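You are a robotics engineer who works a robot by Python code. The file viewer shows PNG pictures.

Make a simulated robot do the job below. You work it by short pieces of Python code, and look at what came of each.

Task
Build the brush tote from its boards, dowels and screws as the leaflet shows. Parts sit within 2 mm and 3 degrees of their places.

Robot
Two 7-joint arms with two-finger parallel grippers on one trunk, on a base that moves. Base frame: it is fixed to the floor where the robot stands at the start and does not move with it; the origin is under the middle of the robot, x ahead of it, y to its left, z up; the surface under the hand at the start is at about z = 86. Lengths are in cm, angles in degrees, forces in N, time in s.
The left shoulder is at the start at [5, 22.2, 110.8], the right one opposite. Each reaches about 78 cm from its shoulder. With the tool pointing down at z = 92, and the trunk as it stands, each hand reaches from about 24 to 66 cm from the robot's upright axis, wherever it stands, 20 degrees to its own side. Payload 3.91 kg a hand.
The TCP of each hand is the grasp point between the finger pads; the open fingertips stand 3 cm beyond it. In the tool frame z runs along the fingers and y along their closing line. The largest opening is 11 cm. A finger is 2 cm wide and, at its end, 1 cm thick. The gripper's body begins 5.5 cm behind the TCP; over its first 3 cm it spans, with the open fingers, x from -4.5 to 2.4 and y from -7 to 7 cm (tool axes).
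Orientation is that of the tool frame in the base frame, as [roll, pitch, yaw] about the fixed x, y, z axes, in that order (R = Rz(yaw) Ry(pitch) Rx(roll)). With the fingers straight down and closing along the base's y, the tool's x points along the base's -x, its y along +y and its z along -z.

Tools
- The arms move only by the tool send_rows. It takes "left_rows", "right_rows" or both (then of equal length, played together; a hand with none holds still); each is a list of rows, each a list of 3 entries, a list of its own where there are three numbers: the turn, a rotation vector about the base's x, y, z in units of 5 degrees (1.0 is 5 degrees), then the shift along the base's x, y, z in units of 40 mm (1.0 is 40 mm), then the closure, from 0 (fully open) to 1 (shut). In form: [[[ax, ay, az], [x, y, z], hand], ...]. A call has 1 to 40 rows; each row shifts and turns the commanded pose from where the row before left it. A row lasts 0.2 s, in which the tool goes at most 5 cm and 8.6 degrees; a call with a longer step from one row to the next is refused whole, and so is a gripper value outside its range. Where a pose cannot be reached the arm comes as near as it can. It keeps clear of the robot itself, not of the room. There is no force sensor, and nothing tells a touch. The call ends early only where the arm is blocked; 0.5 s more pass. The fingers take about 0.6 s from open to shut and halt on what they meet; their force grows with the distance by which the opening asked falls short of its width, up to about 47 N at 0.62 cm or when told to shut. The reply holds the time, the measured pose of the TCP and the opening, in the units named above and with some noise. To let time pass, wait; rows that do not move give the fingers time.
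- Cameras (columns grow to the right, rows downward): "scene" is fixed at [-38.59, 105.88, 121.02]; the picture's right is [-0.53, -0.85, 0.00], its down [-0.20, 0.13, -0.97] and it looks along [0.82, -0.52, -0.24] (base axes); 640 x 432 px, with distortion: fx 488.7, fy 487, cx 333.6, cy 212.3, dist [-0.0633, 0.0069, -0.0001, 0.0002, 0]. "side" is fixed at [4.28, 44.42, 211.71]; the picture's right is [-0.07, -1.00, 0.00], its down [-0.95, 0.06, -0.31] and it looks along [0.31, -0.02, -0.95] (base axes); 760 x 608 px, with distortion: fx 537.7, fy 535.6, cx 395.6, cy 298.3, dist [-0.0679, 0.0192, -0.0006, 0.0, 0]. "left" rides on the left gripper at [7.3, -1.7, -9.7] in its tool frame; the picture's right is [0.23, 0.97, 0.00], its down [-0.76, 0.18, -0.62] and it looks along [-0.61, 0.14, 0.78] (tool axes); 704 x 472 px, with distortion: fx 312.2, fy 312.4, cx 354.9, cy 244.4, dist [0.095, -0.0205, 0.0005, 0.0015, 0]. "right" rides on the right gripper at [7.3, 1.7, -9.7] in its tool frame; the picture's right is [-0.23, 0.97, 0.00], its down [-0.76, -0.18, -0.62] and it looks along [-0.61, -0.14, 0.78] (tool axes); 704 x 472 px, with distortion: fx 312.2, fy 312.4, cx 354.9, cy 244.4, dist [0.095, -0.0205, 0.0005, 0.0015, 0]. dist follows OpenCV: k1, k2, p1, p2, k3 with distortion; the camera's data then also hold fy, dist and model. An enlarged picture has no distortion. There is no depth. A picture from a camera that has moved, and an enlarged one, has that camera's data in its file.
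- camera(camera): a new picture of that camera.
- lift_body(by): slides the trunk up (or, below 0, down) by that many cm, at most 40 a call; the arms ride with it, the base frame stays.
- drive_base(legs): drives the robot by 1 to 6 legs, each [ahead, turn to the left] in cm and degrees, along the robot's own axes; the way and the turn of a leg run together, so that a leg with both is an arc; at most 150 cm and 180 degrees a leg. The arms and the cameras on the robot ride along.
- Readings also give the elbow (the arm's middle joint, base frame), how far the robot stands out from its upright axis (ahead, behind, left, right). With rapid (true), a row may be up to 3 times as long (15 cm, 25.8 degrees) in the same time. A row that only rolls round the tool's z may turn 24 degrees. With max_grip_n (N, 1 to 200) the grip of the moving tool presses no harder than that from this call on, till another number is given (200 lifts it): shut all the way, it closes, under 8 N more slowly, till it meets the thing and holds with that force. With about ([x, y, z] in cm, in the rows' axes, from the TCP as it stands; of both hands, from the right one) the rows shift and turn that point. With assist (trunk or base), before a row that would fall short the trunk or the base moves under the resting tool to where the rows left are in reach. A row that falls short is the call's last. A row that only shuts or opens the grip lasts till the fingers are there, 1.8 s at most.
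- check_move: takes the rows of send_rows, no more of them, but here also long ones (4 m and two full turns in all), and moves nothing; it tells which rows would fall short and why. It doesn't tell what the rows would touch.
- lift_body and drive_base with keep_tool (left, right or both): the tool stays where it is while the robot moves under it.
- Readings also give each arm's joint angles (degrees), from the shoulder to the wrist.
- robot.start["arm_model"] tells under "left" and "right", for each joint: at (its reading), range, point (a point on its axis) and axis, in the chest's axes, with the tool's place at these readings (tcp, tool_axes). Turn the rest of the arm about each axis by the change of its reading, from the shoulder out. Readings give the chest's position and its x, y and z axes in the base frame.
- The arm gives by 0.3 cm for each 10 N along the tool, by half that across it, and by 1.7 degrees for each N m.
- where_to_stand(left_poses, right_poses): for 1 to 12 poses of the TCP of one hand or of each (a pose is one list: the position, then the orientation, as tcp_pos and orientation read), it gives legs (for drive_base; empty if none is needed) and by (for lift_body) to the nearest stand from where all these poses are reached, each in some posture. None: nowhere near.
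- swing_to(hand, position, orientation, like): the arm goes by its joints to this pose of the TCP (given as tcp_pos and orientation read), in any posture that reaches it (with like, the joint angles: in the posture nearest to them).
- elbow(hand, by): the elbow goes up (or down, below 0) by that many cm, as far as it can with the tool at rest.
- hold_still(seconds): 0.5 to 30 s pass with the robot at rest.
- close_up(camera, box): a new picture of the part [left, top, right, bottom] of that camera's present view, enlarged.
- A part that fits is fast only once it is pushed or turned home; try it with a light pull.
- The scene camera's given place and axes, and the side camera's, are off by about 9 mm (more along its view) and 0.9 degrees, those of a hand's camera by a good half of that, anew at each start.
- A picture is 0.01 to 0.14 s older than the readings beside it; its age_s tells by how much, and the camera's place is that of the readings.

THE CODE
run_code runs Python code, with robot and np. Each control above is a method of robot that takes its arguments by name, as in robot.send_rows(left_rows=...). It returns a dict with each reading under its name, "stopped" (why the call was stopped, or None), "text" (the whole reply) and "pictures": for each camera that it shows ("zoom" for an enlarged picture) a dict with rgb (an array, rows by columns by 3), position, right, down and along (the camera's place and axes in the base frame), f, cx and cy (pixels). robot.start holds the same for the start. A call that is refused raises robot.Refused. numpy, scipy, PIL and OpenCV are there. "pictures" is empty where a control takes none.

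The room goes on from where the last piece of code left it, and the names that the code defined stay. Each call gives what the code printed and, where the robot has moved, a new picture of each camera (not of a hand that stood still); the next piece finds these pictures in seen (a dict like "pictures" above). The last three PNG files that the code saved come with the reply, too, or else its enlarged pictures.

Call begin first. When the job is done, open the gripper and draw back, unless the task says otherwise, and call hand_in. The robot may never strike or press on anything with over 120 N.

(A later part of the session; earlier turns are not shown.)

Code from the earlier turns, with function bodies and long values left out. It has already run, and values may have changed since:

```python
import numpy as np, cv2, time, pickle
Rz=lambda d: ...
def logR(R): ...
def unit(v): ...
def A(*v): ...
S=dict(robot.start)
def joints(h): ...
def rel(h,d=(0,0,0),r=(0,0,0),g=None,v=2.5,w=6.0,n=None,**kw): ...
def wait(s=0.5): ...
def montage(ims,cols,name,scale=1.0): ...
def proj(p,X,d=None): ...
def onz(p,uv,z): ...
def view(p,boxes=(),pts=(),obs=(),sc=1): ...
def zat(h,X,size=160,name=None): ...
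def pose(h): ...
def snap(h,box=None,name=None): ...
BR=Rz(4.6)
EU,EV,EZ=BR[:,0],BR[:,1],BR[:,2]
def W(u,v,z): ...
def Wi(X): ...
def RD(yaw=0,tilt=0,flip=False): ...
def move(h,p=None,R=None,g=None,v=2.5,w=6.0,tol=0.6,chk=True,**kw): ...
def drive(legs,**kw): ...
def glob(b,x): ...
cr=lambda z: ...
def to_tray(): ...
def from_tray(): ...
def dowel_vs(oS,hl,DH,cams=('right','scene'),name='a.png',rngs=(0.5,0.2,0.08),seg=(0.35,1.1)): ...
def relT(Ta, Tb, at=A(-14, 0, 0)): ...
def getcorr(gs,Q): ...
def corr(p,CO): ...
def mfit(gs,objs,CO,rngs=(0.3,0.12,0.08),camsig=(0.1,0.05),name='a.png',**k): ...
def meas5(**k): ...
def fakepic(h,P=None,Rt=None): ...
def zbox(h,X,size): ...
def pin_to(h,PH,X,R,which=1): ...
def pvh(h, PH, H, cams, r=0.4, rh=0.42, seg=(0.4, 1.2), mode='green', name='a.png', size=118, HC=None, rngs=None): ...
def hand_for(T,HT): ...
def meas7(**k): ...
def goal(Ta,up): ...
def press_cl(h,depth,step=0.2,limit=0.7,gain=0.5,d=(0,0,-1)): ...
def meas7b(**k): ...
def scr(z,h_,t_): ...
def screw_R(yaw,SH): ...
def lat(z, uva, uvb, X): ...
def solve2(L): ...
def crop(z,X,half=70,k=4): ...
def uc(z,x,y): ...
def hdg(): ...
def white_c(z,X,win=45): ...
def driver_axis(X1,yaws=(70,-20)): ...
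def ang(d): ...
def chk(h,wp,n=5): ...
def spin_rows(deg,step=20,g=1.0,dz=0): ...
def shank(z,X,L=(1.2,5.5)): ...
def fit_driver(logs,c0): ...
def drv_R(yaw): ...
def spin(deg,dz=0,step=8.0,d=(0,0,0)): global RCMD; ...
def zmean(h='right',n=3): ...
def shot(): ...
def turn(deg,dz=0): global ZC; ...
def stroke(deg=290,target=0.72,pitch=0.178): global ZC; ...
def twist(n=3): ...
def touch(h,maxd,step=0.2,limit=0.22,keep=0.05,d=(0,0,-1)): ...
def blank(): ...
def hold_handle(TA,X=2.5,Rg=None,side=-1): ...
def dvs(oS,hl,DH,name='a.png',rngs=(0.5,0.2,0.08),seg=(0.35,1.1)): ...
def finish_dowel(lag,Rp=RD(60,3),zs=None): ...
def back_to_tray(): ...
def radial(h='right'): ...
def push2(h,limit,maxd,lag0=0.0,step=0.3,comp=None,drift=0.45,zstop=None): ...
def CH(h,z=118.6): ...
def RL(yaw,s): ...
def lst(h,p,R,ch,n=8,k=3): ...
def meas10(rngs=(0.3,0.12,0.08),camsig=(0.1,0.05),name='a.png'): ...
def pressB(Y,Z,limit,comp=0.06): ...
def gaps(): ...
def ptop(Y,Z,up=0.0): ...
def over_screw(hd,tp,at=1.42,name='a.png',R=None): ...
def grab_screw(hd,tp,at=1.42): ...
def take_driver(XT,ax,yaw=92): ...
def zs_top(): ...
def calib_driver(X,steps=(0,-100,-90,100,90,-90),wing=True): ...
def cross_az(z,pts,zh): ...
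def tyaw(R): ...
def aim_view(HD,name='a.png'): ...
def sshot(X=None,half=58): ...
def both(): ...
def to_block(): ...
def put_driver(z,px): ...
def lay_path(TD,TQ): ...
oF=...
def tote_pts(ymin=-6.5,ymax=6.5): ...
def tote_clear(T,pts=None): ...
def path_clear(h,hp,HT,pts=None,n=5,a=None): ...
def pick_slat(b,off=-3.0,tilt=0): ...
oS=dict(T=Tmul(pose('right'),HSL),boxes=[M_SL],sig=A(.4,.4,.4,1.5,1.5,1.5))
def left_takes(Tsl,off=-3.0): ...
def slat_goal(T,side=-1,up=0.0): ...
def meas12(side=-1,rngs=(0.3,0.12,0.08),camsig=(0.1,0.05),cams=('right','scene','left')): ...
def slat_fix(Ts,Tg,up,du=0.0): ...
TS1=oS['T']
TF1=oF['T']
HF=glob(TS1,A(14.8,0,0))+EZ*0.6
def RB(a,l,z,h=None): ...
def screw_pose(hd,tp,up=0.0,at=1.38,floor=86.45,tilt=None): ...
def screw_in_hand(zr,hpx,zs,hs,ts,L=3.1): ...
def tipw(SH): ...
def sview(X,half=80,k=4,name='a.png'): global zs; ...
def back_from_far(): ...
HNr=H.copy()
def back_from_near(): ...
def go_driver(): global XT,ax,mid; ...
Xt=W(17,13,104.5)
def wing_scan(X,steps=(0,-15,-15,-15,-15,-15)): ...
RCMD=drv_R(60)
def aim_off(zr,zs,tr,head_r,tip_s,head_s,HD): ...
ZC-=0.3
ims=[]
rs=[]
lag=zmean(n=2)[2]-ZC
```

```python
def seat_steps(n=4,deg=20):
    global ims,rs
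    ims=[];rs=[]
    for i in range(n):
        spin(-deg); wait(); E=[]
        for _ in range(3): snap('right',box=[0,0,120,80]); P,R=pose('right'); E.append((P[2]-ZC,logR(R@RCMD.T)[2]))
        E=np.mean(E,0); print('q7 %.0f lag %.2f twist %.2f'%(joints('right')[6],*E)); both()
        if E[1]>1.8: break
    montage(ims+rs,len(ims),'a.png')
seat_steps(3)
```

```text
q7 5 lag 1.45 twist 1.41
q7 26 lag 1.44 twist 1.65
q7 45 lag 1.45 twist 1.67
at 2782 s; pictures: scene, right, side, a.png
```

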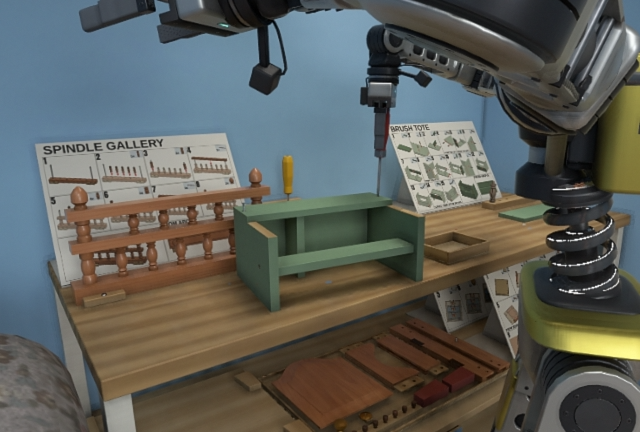

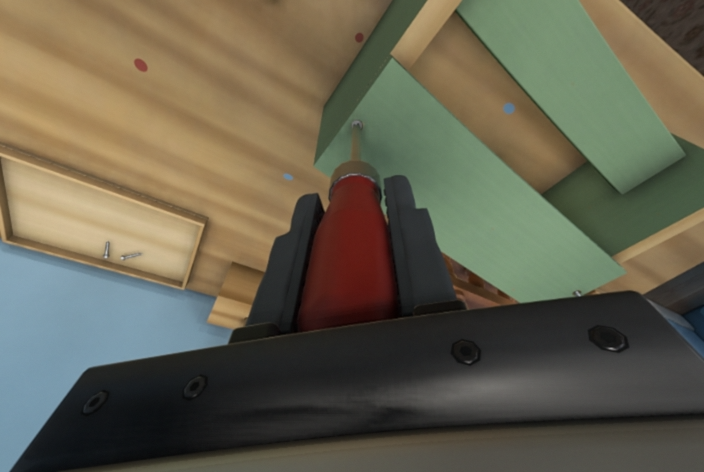

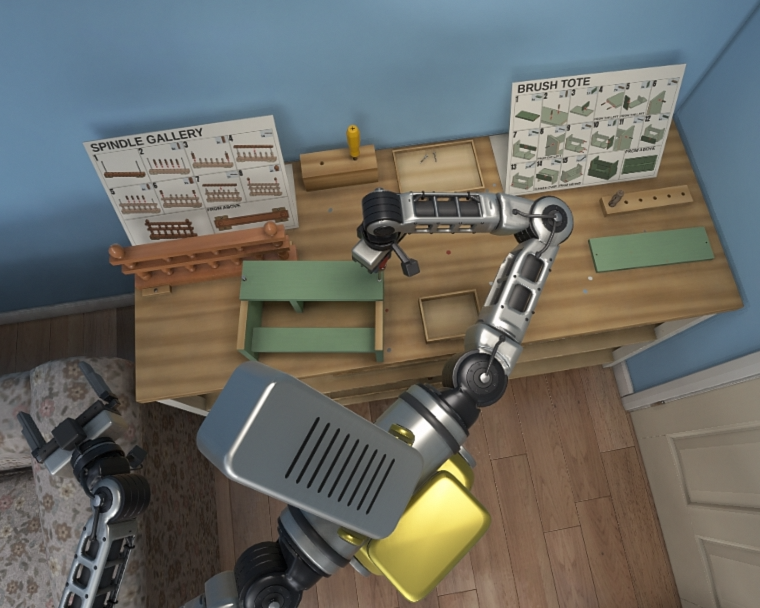

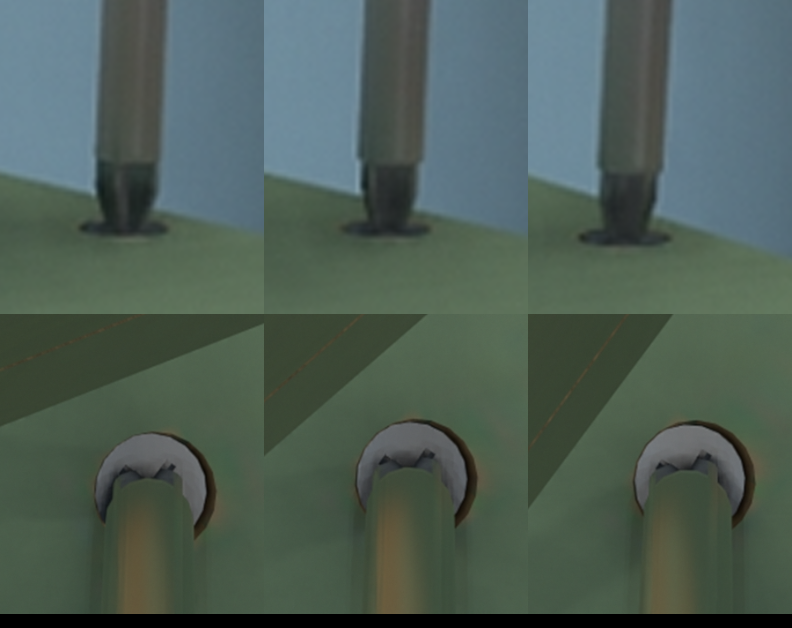

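```python
spin(4); rel('right',(0,0,1.5),v=0.5); rel('right',(0,0,3),v=1); wait()
zs=zat('side',W(24,32,92),200); zc=zat('scene',W(22,32,93),200); zr=snap('right'); montage([view(zs),view(zc),view(zr),view(zat('right',HNr,60))],2,'a.png'); print(S['right_grip_width'])
```

```text
2.67
at 2786 s; pictures: scene, right, side, a.png
```

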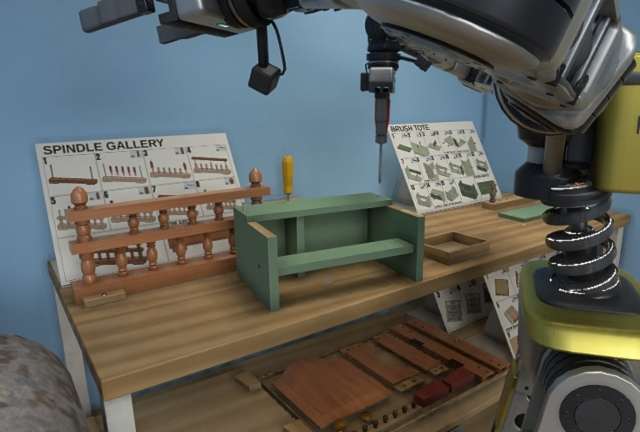

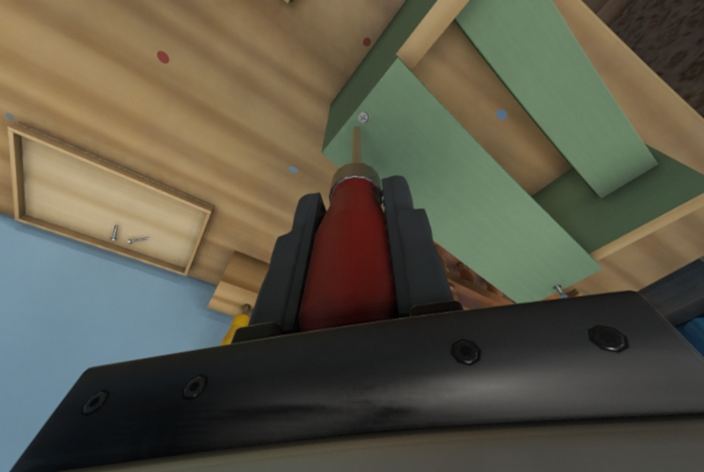

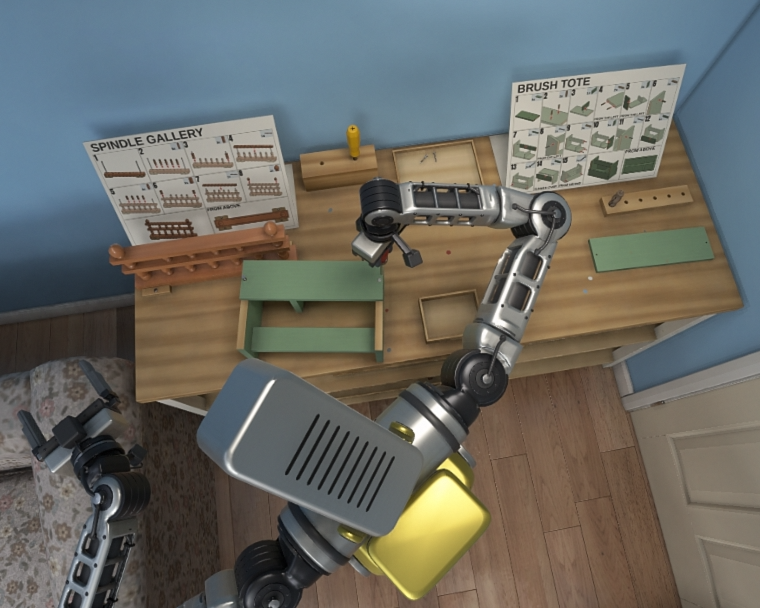

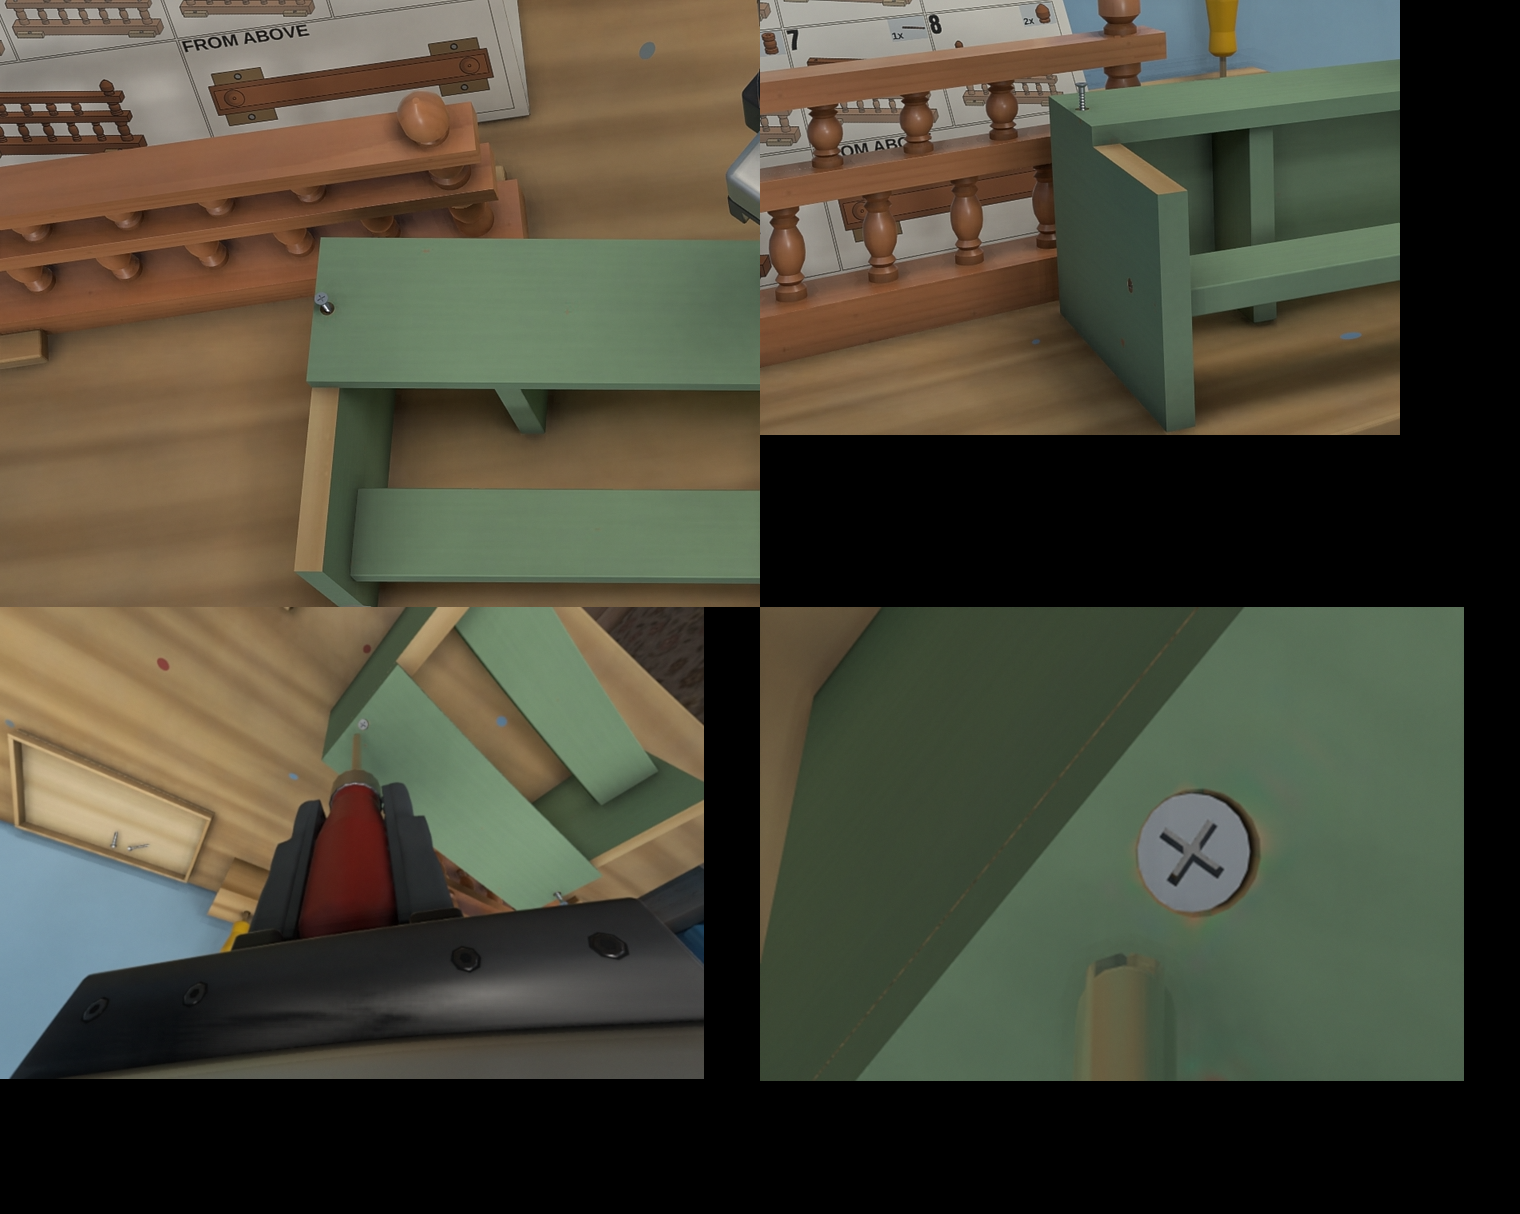

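```python
Hn=onz(zat('right',HNr,60),(434,245),HNr[2])[0]; print(Wi(Hn))
def turned(T,c0,c1,deg): return (c1+Rz(deg)@(T[0]-c0),Rz(deg)@T[1])
zside=zat('side',W(16,17,100),260)
best=None
for dg in (-7,-8,-9):
    Tt=turned(TS1,HNr,Hn,dg); print(dg,proj(zs,glob(Tt,A(14.8,0,0))+EZ*0.6).round(0))
print('before',proj(zs,HF).round(0))
oF['T']=turned(TF1,HNr,Hn,-8.2); oS['T']=turned(TS1,HNr,Hn,-8.2)
Ts,Tg=meas12(rngs=(0.8,0.3,0.12,0.08),cams=('right','scene')); print(Wi(oF['T'][0])); relT(TF1,oF['T'])
```

```text
[ 15.732   2.78  100.1  ]
-7 [[354. 327.]]
-8 [[355. 319.]]
-9 [[355. 311.]]
before [[362. 381.]]
  jfit edges 827 pins 0 holes 0 med 0.010 inl 0.93
near  off [ 0.106 -0.019  0.061] turn [-0.13 -0.17  0.04]
far   off [ 0.084 -0.015  0.011] turn [-0.13 -0.17  0.04]
[21.73  16.752 92.5  ]
  off [-0.124 -0.007  0.082] turn [ 0.    0.03 -8.7 ]
at 2786 s; pictures: a.png
```

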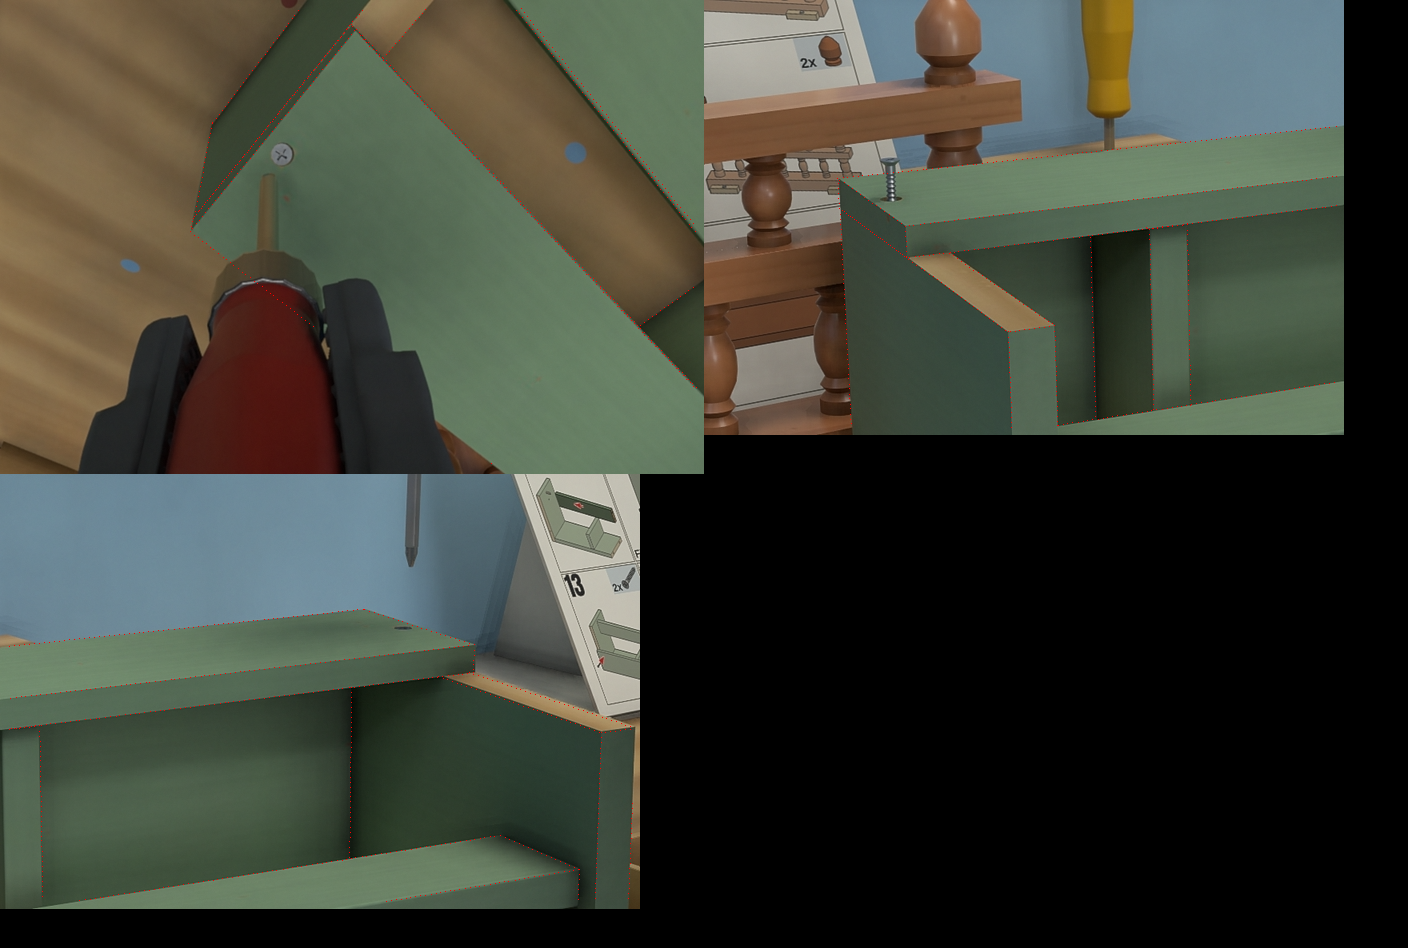

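```python
zz=zat('right',HNr,60); az,_=cross_az(zz,[(402,225),(464,269),(453,214),(412,277)],HNr[2]); WING=(az-tyaw(pose('right')[1]))%90; print('WING from the cross',WING)
TF2=oF['T']; TS2=oS['T']; HF2=glob(TS2,A(14.8,0,0))+EZ*0.6; print(Wi(HF2))
move('right',Xt+EZ*13.4,RD(120,0),v=2,w=8); wait()
logs,c0,ims=calib_driver(Xt); montage(ims,6,'a.png'); D_,DDIR=fit_driver(logs,c0); L_=c0[2]-np.mean([l[2][2] for l in logs]); print(D_,DDIR,L_)
DTIP=A(D_[0],D_[1],L_+0.14)
```

```text
cross [86.8 88.1] centre [ 15.74   2.78 100.1 ]
WING from the cross 42.85664530085499
[ 20.562  31.921 100.254]
  yaw 120 q7 -26 r 0.286 tip z 104.49
  yaw 20 q7 73 r 0.287 tip z 104.63
  yaw -70 q7 161 r 0.289 tip z 104.54
  yaw 30 q7 63 r 0.284 tip z 104.52
  yaw 120 q7 -26 r 0.286 tip z 104.57
  yaw 30 q7 63 r 0.286 tip z 104.52
[-0.165 -0.122  0.07 ] [ 0.032 -0.029  0.003 -0.028 -0.034  0.057] [ 0.03 -0.59  0.32] [ 0.07 -0.07  0.01 -0.13 -0.08  0.2 ]
[-0.122  0.07  13.85 ] [-0.01   0.006  1.   ] 13.293633438980862
at 2799 s; pictures: scene, right, side, a.png
```

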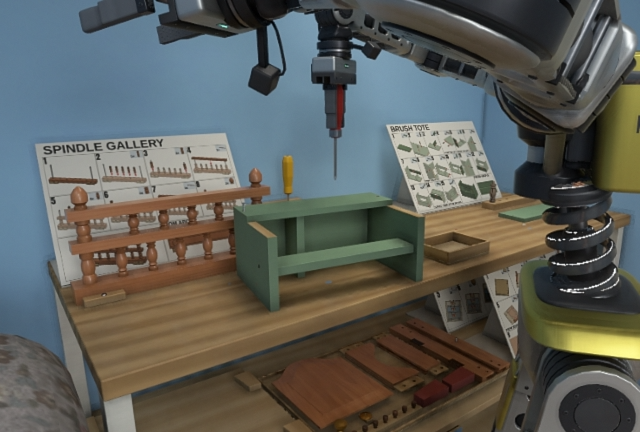

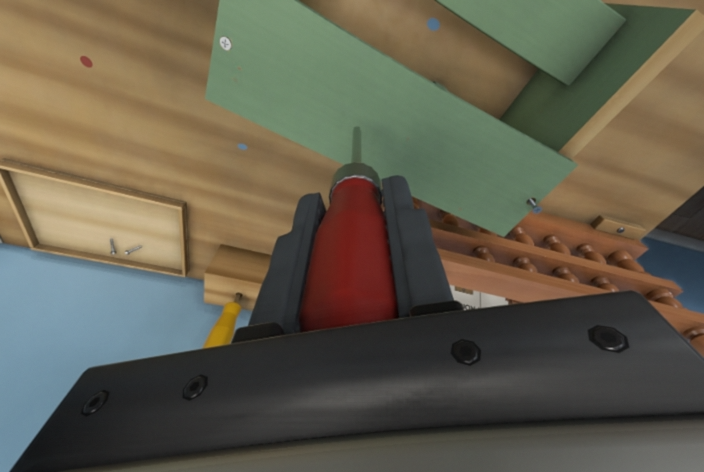

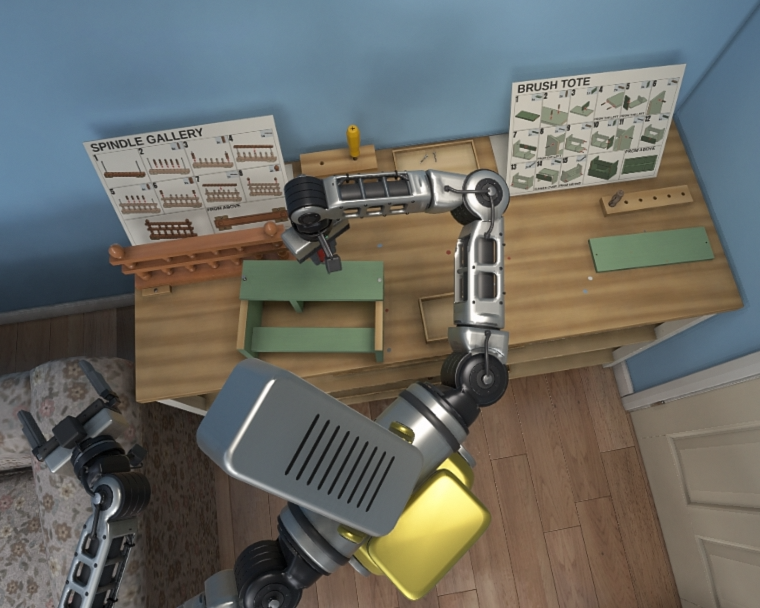

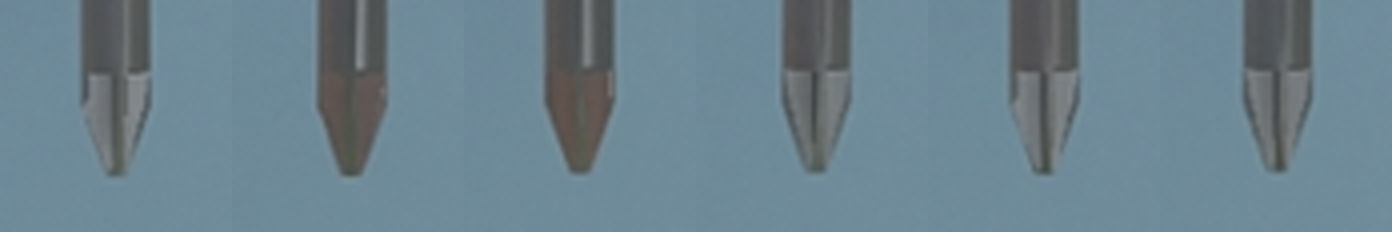

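```python
WING=30.0
move('right',W(19,22,105)+EZ*13.4,RD(60,0),v=2,w=8); wait(); drive([[0,47-hdg()]],keep_tool='right')
HD=HF2+EZ*1.5; RCMD=drv_R(70)
wp=[(HD+EZ*3-RCMD@DTIP,RCMD),(HD+EZ*1.1-RCMD@DTIP,RCMD)]
if chk('right',wp,n=8):
    move('right',*wp[0],v=2,w=8); move('right',*wp[1],v=0.8); wait(); print(joints('right'))
    zr,zs,tr=aim_view(HD)
```

```text
robot [-28.5   5.9 123. ] 47.3 None
every row is in reach
[ 103.7   30.9  -88.4   73.1   98.8 -102.3   20.1]
  shank r 0.254 score 5.2 off -0.04
at 2808 s; pictures: scene, right, left, side, a.png
```

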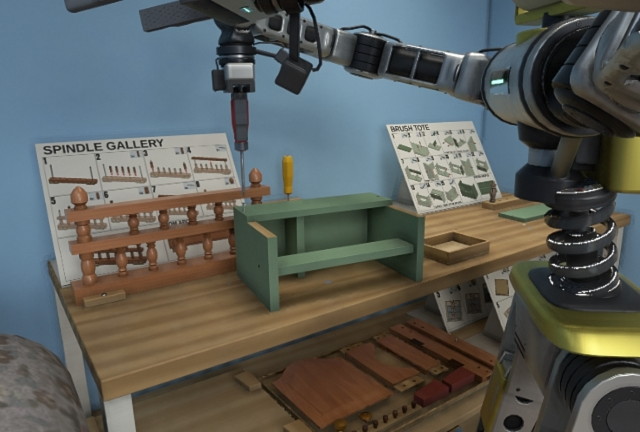

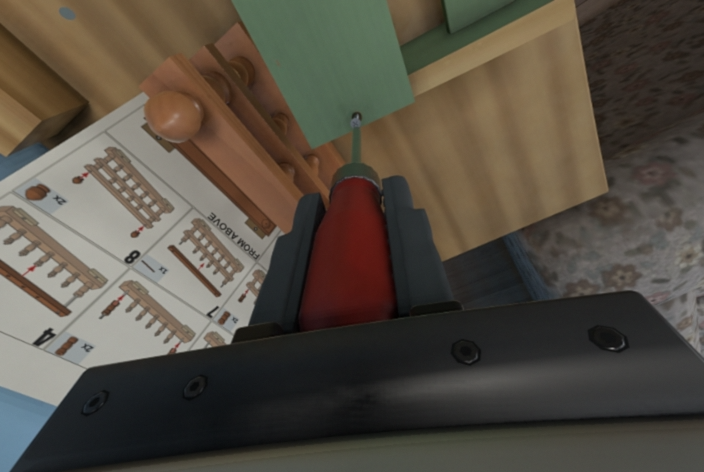

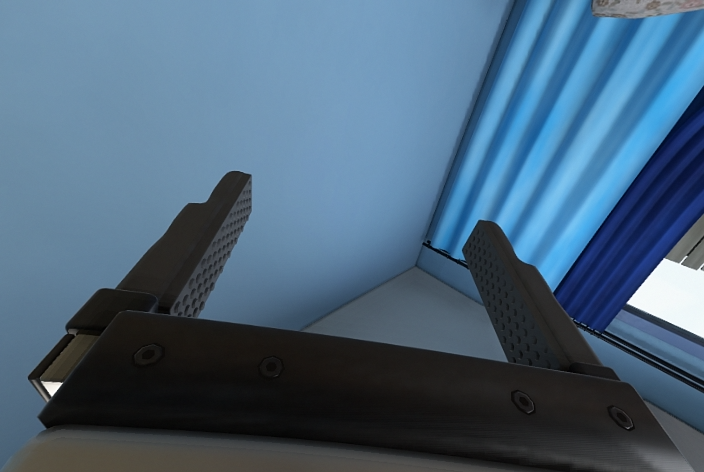

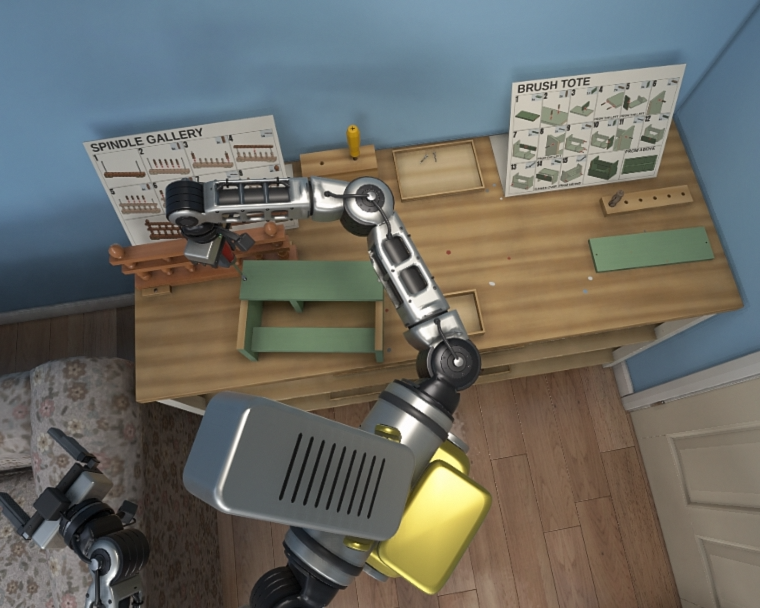

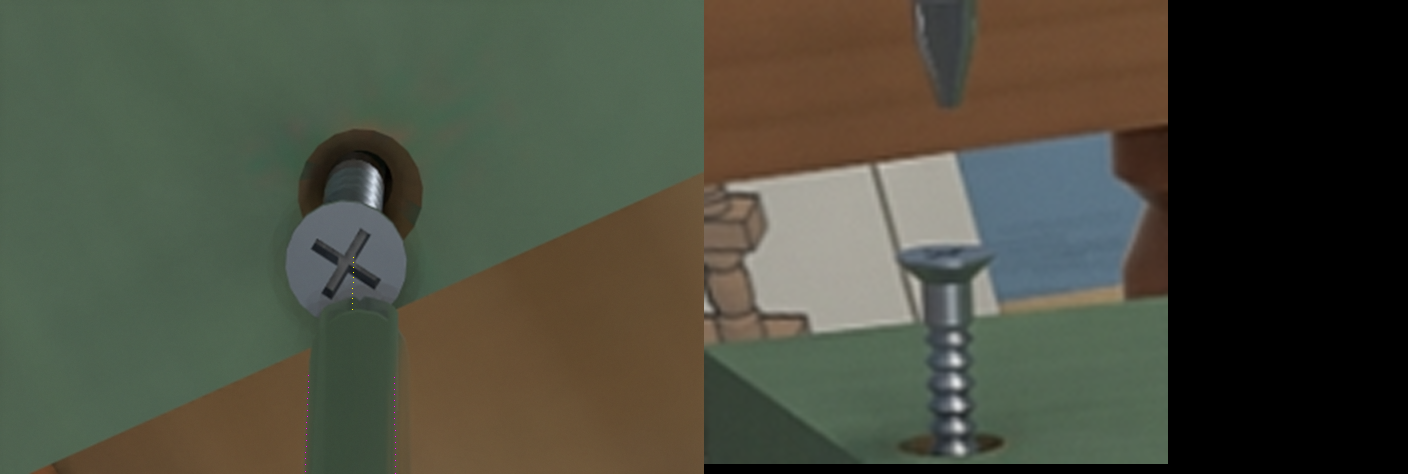

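```python
az,cc=cross_az(zr,[(313,243),(378,283),(364,230),(327,296)],HD[2])
s_=aim_off(zr,zs,tr,(341,262),(245,105),(243,254),HD); print(az,BR.T@s_)
f=unit((tr-zr['o'])*A(1,1,0)); n=np.cross(EZ,f); Hh=onz(zr,(360,187),HD[2]-1.5)[0]; Hd=onz(zr,(346,262),HD[2])[0]
LEAN=solve2([(n,(Hd-Hh)@n,0),lat(zs,uc(zs,243,254),uc(zs,248,443),HD)])*A(1,1,0)
yw=tyaw(RCMD); d=((az-WING-yw+45)%90)-45; print('spin',d)
spin(d,dz=-(s_[2]-0.4),d=-s_*A(1,1,0)); wait(); print(joints('right'))
zr,zs,tr=aim_view(HD)
```

```text
cross [25.7 26.9] centre [ 20.68  31.97 101.75]
   [(np.float64(0.078), 0), (np.float64(-0.073), np.float64(1.193))] -> [-0.113 -0.027  0.597]
26.310597352665127 [-0.113 -0.027  1.193]
   [(np.float64(-0.078), 0), (np.float64(-0.034), np.float64(1.526))] -> [ 0.051 -0.063  0.763]
spin 16.312236939209043
[ 103.3   31.2  -89.1   73.6   98.6 -101.3    4. ]
  shank r 0.293 score 4.9 off 0.01
at 2809 s; pictures: scene, right, side, a.png
```

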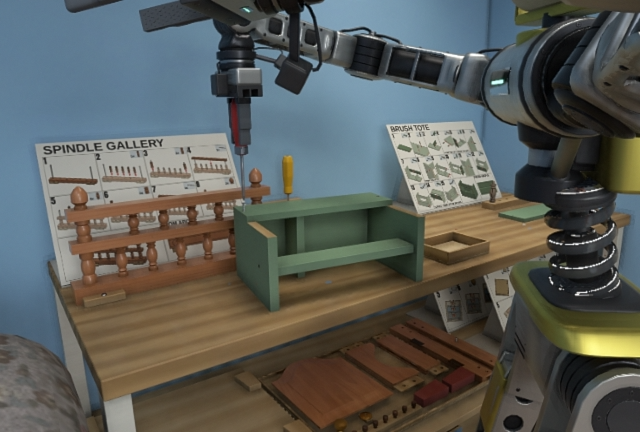

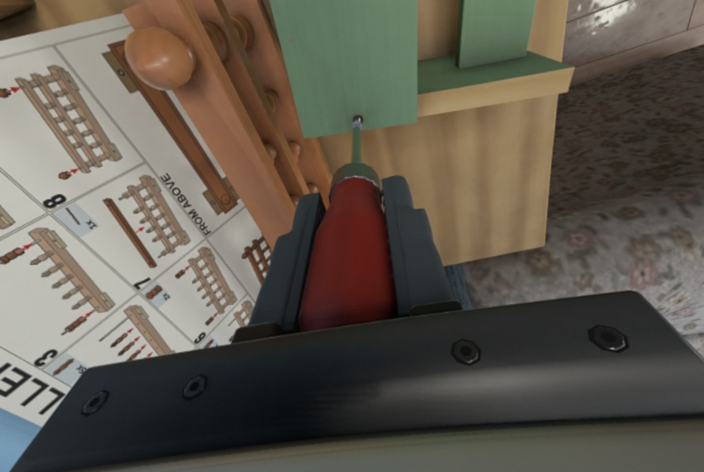

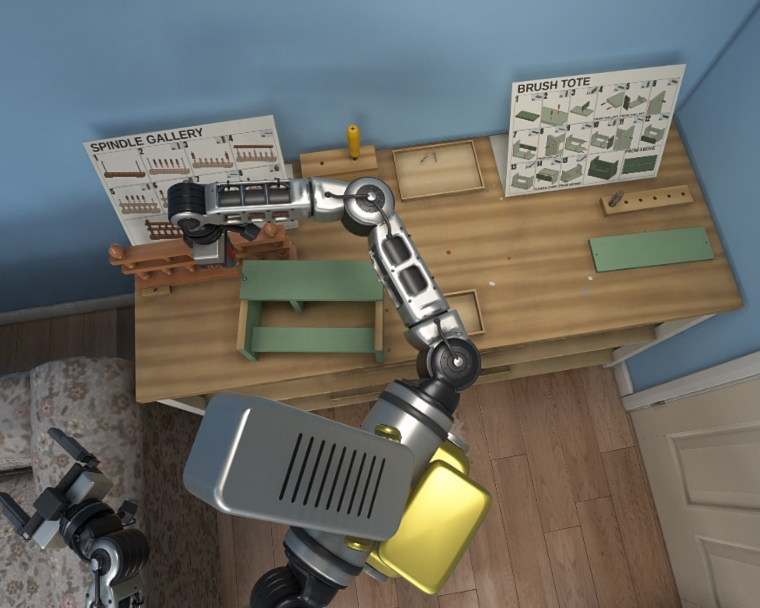

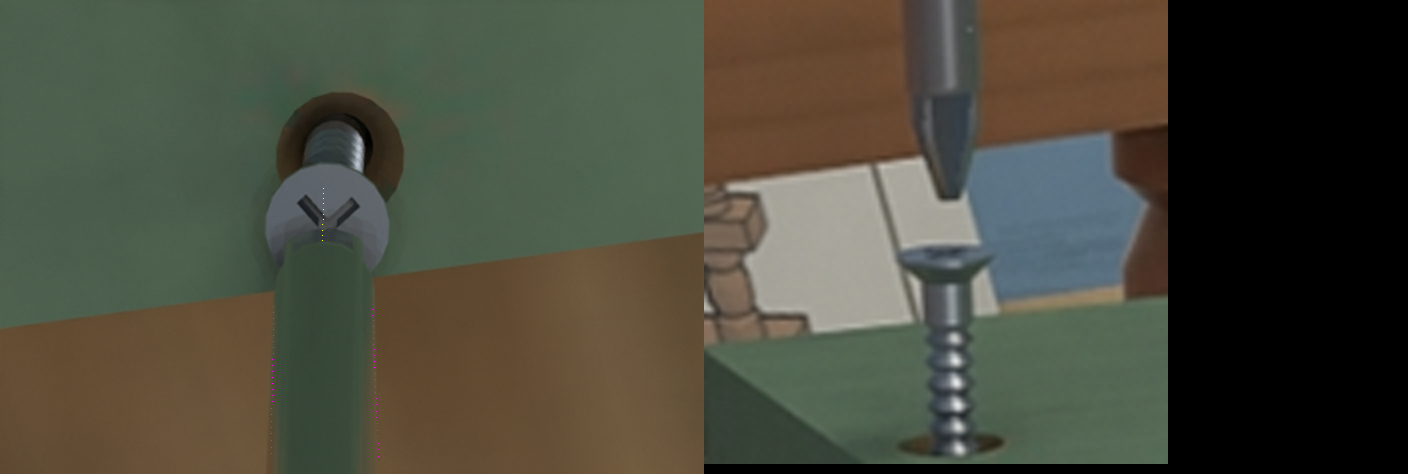

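```python
s_=aim_off(zr,zs,tr,(327,224),(246,198),(243,254),HD)
Z0=zmean()[2]; ZC=Z0
ims=[];rs=[]; X_=HD
for dz,dd in ((-(s_[2]-0.05),-s_*A(1,1,0)*0.8),(-0.3,A(0,0,0)),(-0.35,-LEAN*0.5)):
    rel('right',dd+A(0,0,dz),n=2); ZC+=dz; wait(); print('lag',round(zmean(n=2)[2]-ZC,2),Wi(pose('right')[0]+pose('right')[1]@DTIP).round(2)); both()
montage(ims+rs,3,'a.png')
```

```text
[(np.float64(-0.028), 0), (np.float64(-0.045), np.float64(0.448))] -> [ 0.011 -0.055  0.224]
lag -0.01 [ 20.68  31.95 101.72]
lag -0.05 [ 20.62  31.97 101.38]
lag 0.33 [ 20.61  32.08 101.41]
at 2813 s; pictures: scene, right, side, a.png
```

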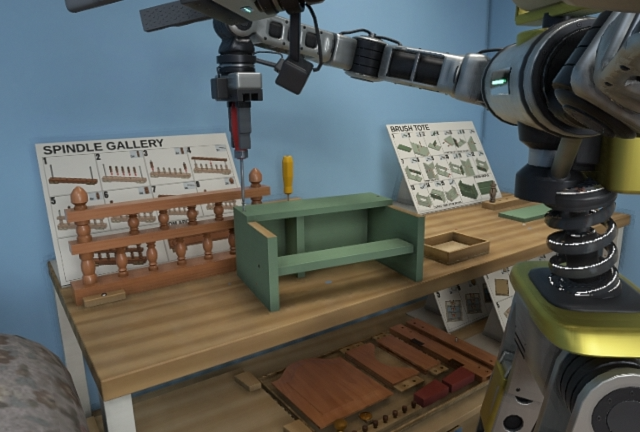

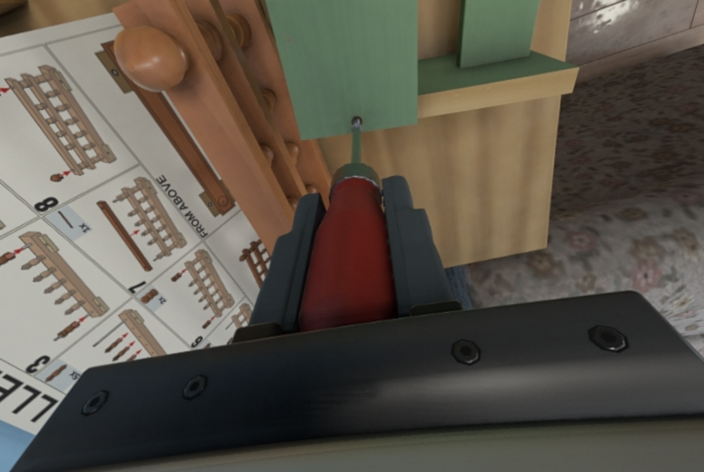

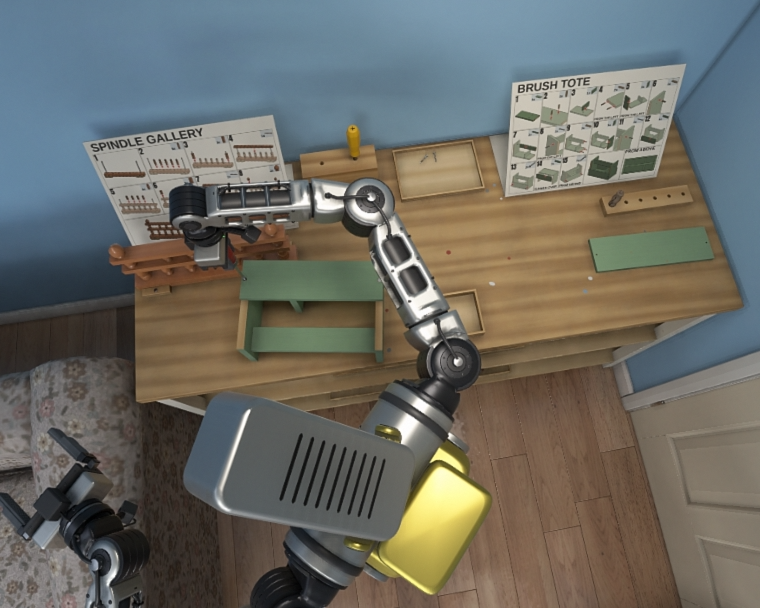

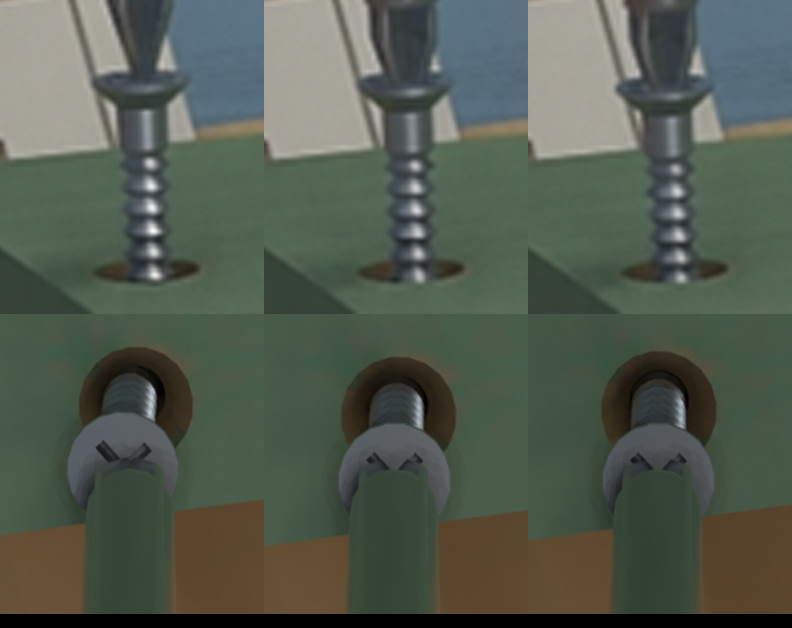

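```python
ims=[];rs=[]
turn(-70,-0.2); turn(-68,-0.15); both()
for t in (0.8,0.85,0.95):
    stroke(target=t); both()
montage(ims+rs,4,'a.png')
```

```text
q7 74 lag 0.49 twist 0.3 tilt [ 0.4 -0.4] tip [ 20.66  32.02 101.37]
q7 141 lag 0.62 twist 0.2 tilt [ 0.1 -0.6] tip [ 20.7   31.97 101.35]
q7 142 lag 0.91 twist -0.0 tilt [ 0.3 -0.6] tip [ 20.76  31.83 101.29]
q7 142 lag 0.82 twist -0.2 tilt [ 0.3 -0.7] tip [ 20.65  31.82 101.07]
q7 142 lag 1.05 twist -0.5 tilt [ 0.1 -0.6] tip [ 20.69  31.94 101.01]
at 2867 s; pictures: scene, right, side, a.png
```

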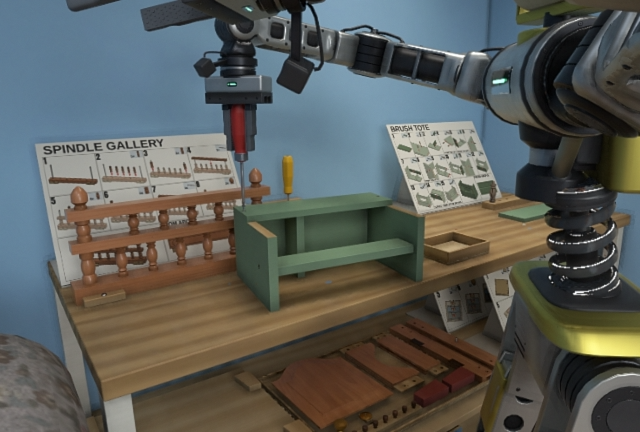

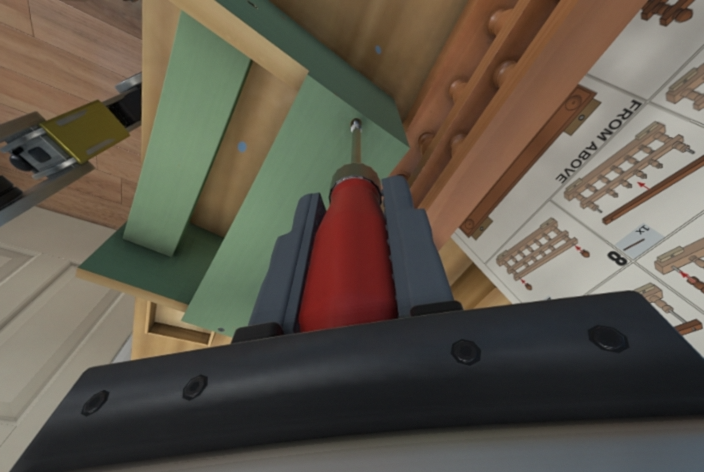

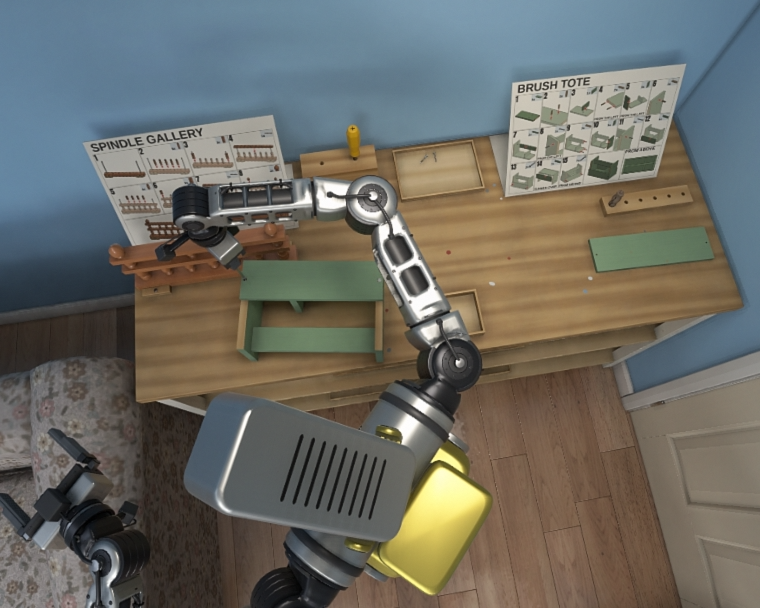

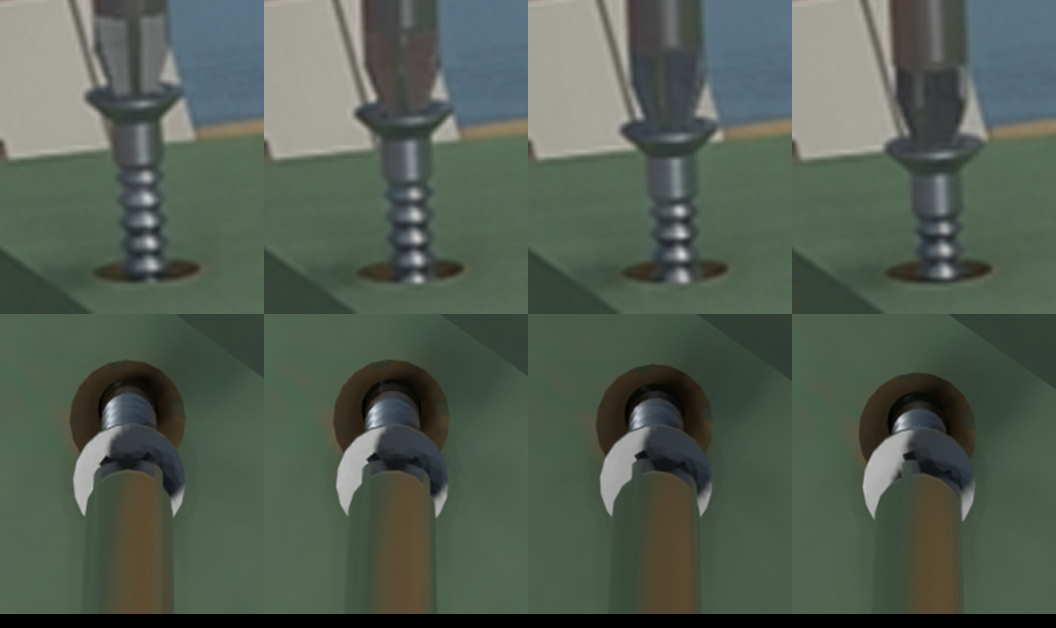

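```python
ims=[];rs=[]
for t in (1.1,1.2,1.3,1.3,1.35,1.35):
    stroke(target=t); both()
montage(ims[1:]+rs[1:],5,'a.png')
```

```text
q7 142 lag 1.17 twist -0.3 tilt [ 0.3 -0.6] tip [ 20.75  31.94 100.79]
q7 142 lag 1.24 twist -0.3 tilt [ 0.1 -0.7] tip [ 20.72  31.97 100.73]
q7 143 lag 1.23 twist -0.5 tilt [ 0.4 -0.6] tip [ 20.74  32.09 100.49]
q7 142 lag 1.31 twist -0.7 tilt [ 0.5 -0.8] tip [ 20.83  31.96 100.39]
q7 142 lag 1.38 twist -0.8 tilt [ 0.4 -1. ] tip [ 20.82  32.1  100.27]
q7 142 lag 1.40 twist -0.4 tilt [ 0.7 -1.3] tip [ 20.78  32.12 100.08]
at 2963 s; pictures: scene, right, side, a.png
```

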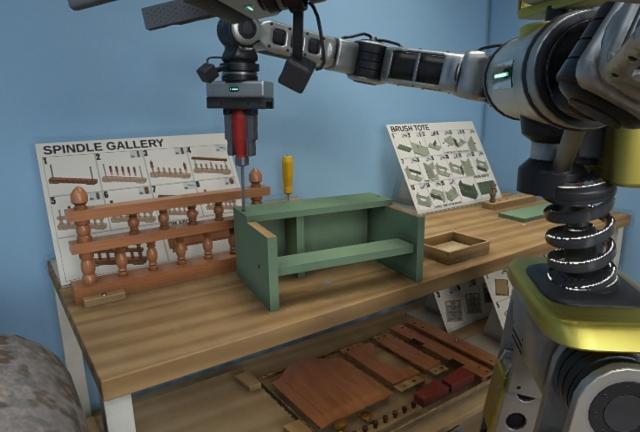

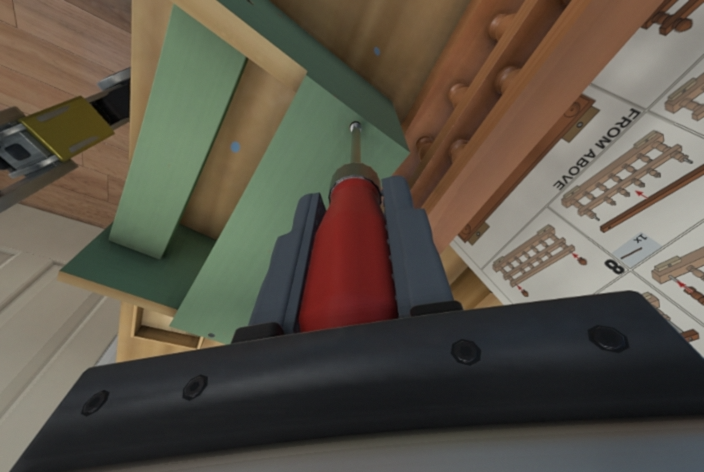

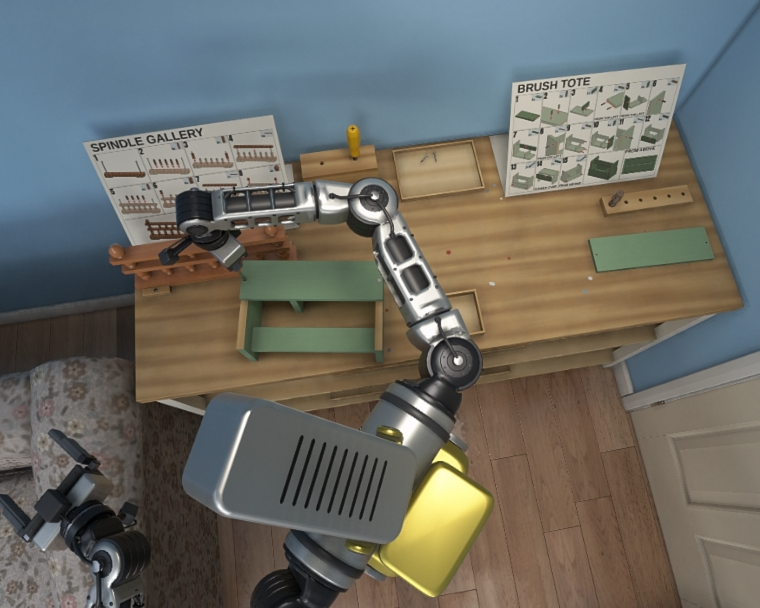

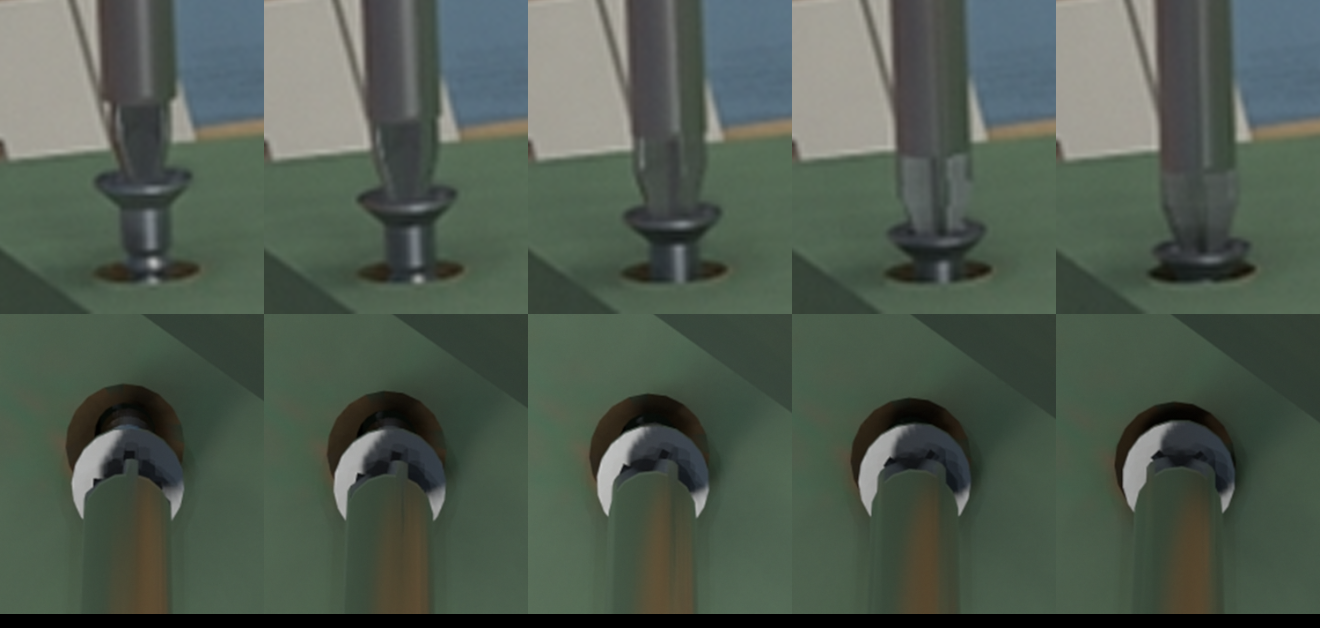

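```python
ims=[];rs=[]
stroke(target=1.4); both()
spin(joints('right')[6]+100); lag=zmean(n=2)[2]-ZC; print(lag)
turn(-115,np.clip(lag-1.4,-0.2,0.2)-0.05); both()
def seat_steps(n=4,deg=10,tw=1.5):
    for i in range(n):
        spin(-deg); wait(); E=[]
        for _ in range(3): snap('right',box=[0,0,120,80]); P,R=pose('right'); E.append((P[2]-ZC,logR(R@RCMD.T)[2]))
        E=np.mean(E,0); print('q7 %.0f lag %.2f twist %.2f'%(joints('right')[6],*E)); both()
        if E[1]>tw: break
    k=min(5,len(ims)); montage(ims[-k:]+rs[-k:],k,'a.png')
seat_steps(3)
```

```text
q7 142 lag 1.54 twist -0.7 tilt [ 0.4 -1.1] tip [ 20.72  31.95 100.04]
1.3537388021863848
q7 15 lag 1.36 twist -0.5 tilt [ 0.5 -0.5] tip [20.52 32.04 99.77]
q7 25 lag 1.38 twist -0.62
q7 35 lag 1.37 twist -0.42
q7 44 lag 1.37 twist 0.39
at 2993 s; pictures: scene, right, side, a.png
```

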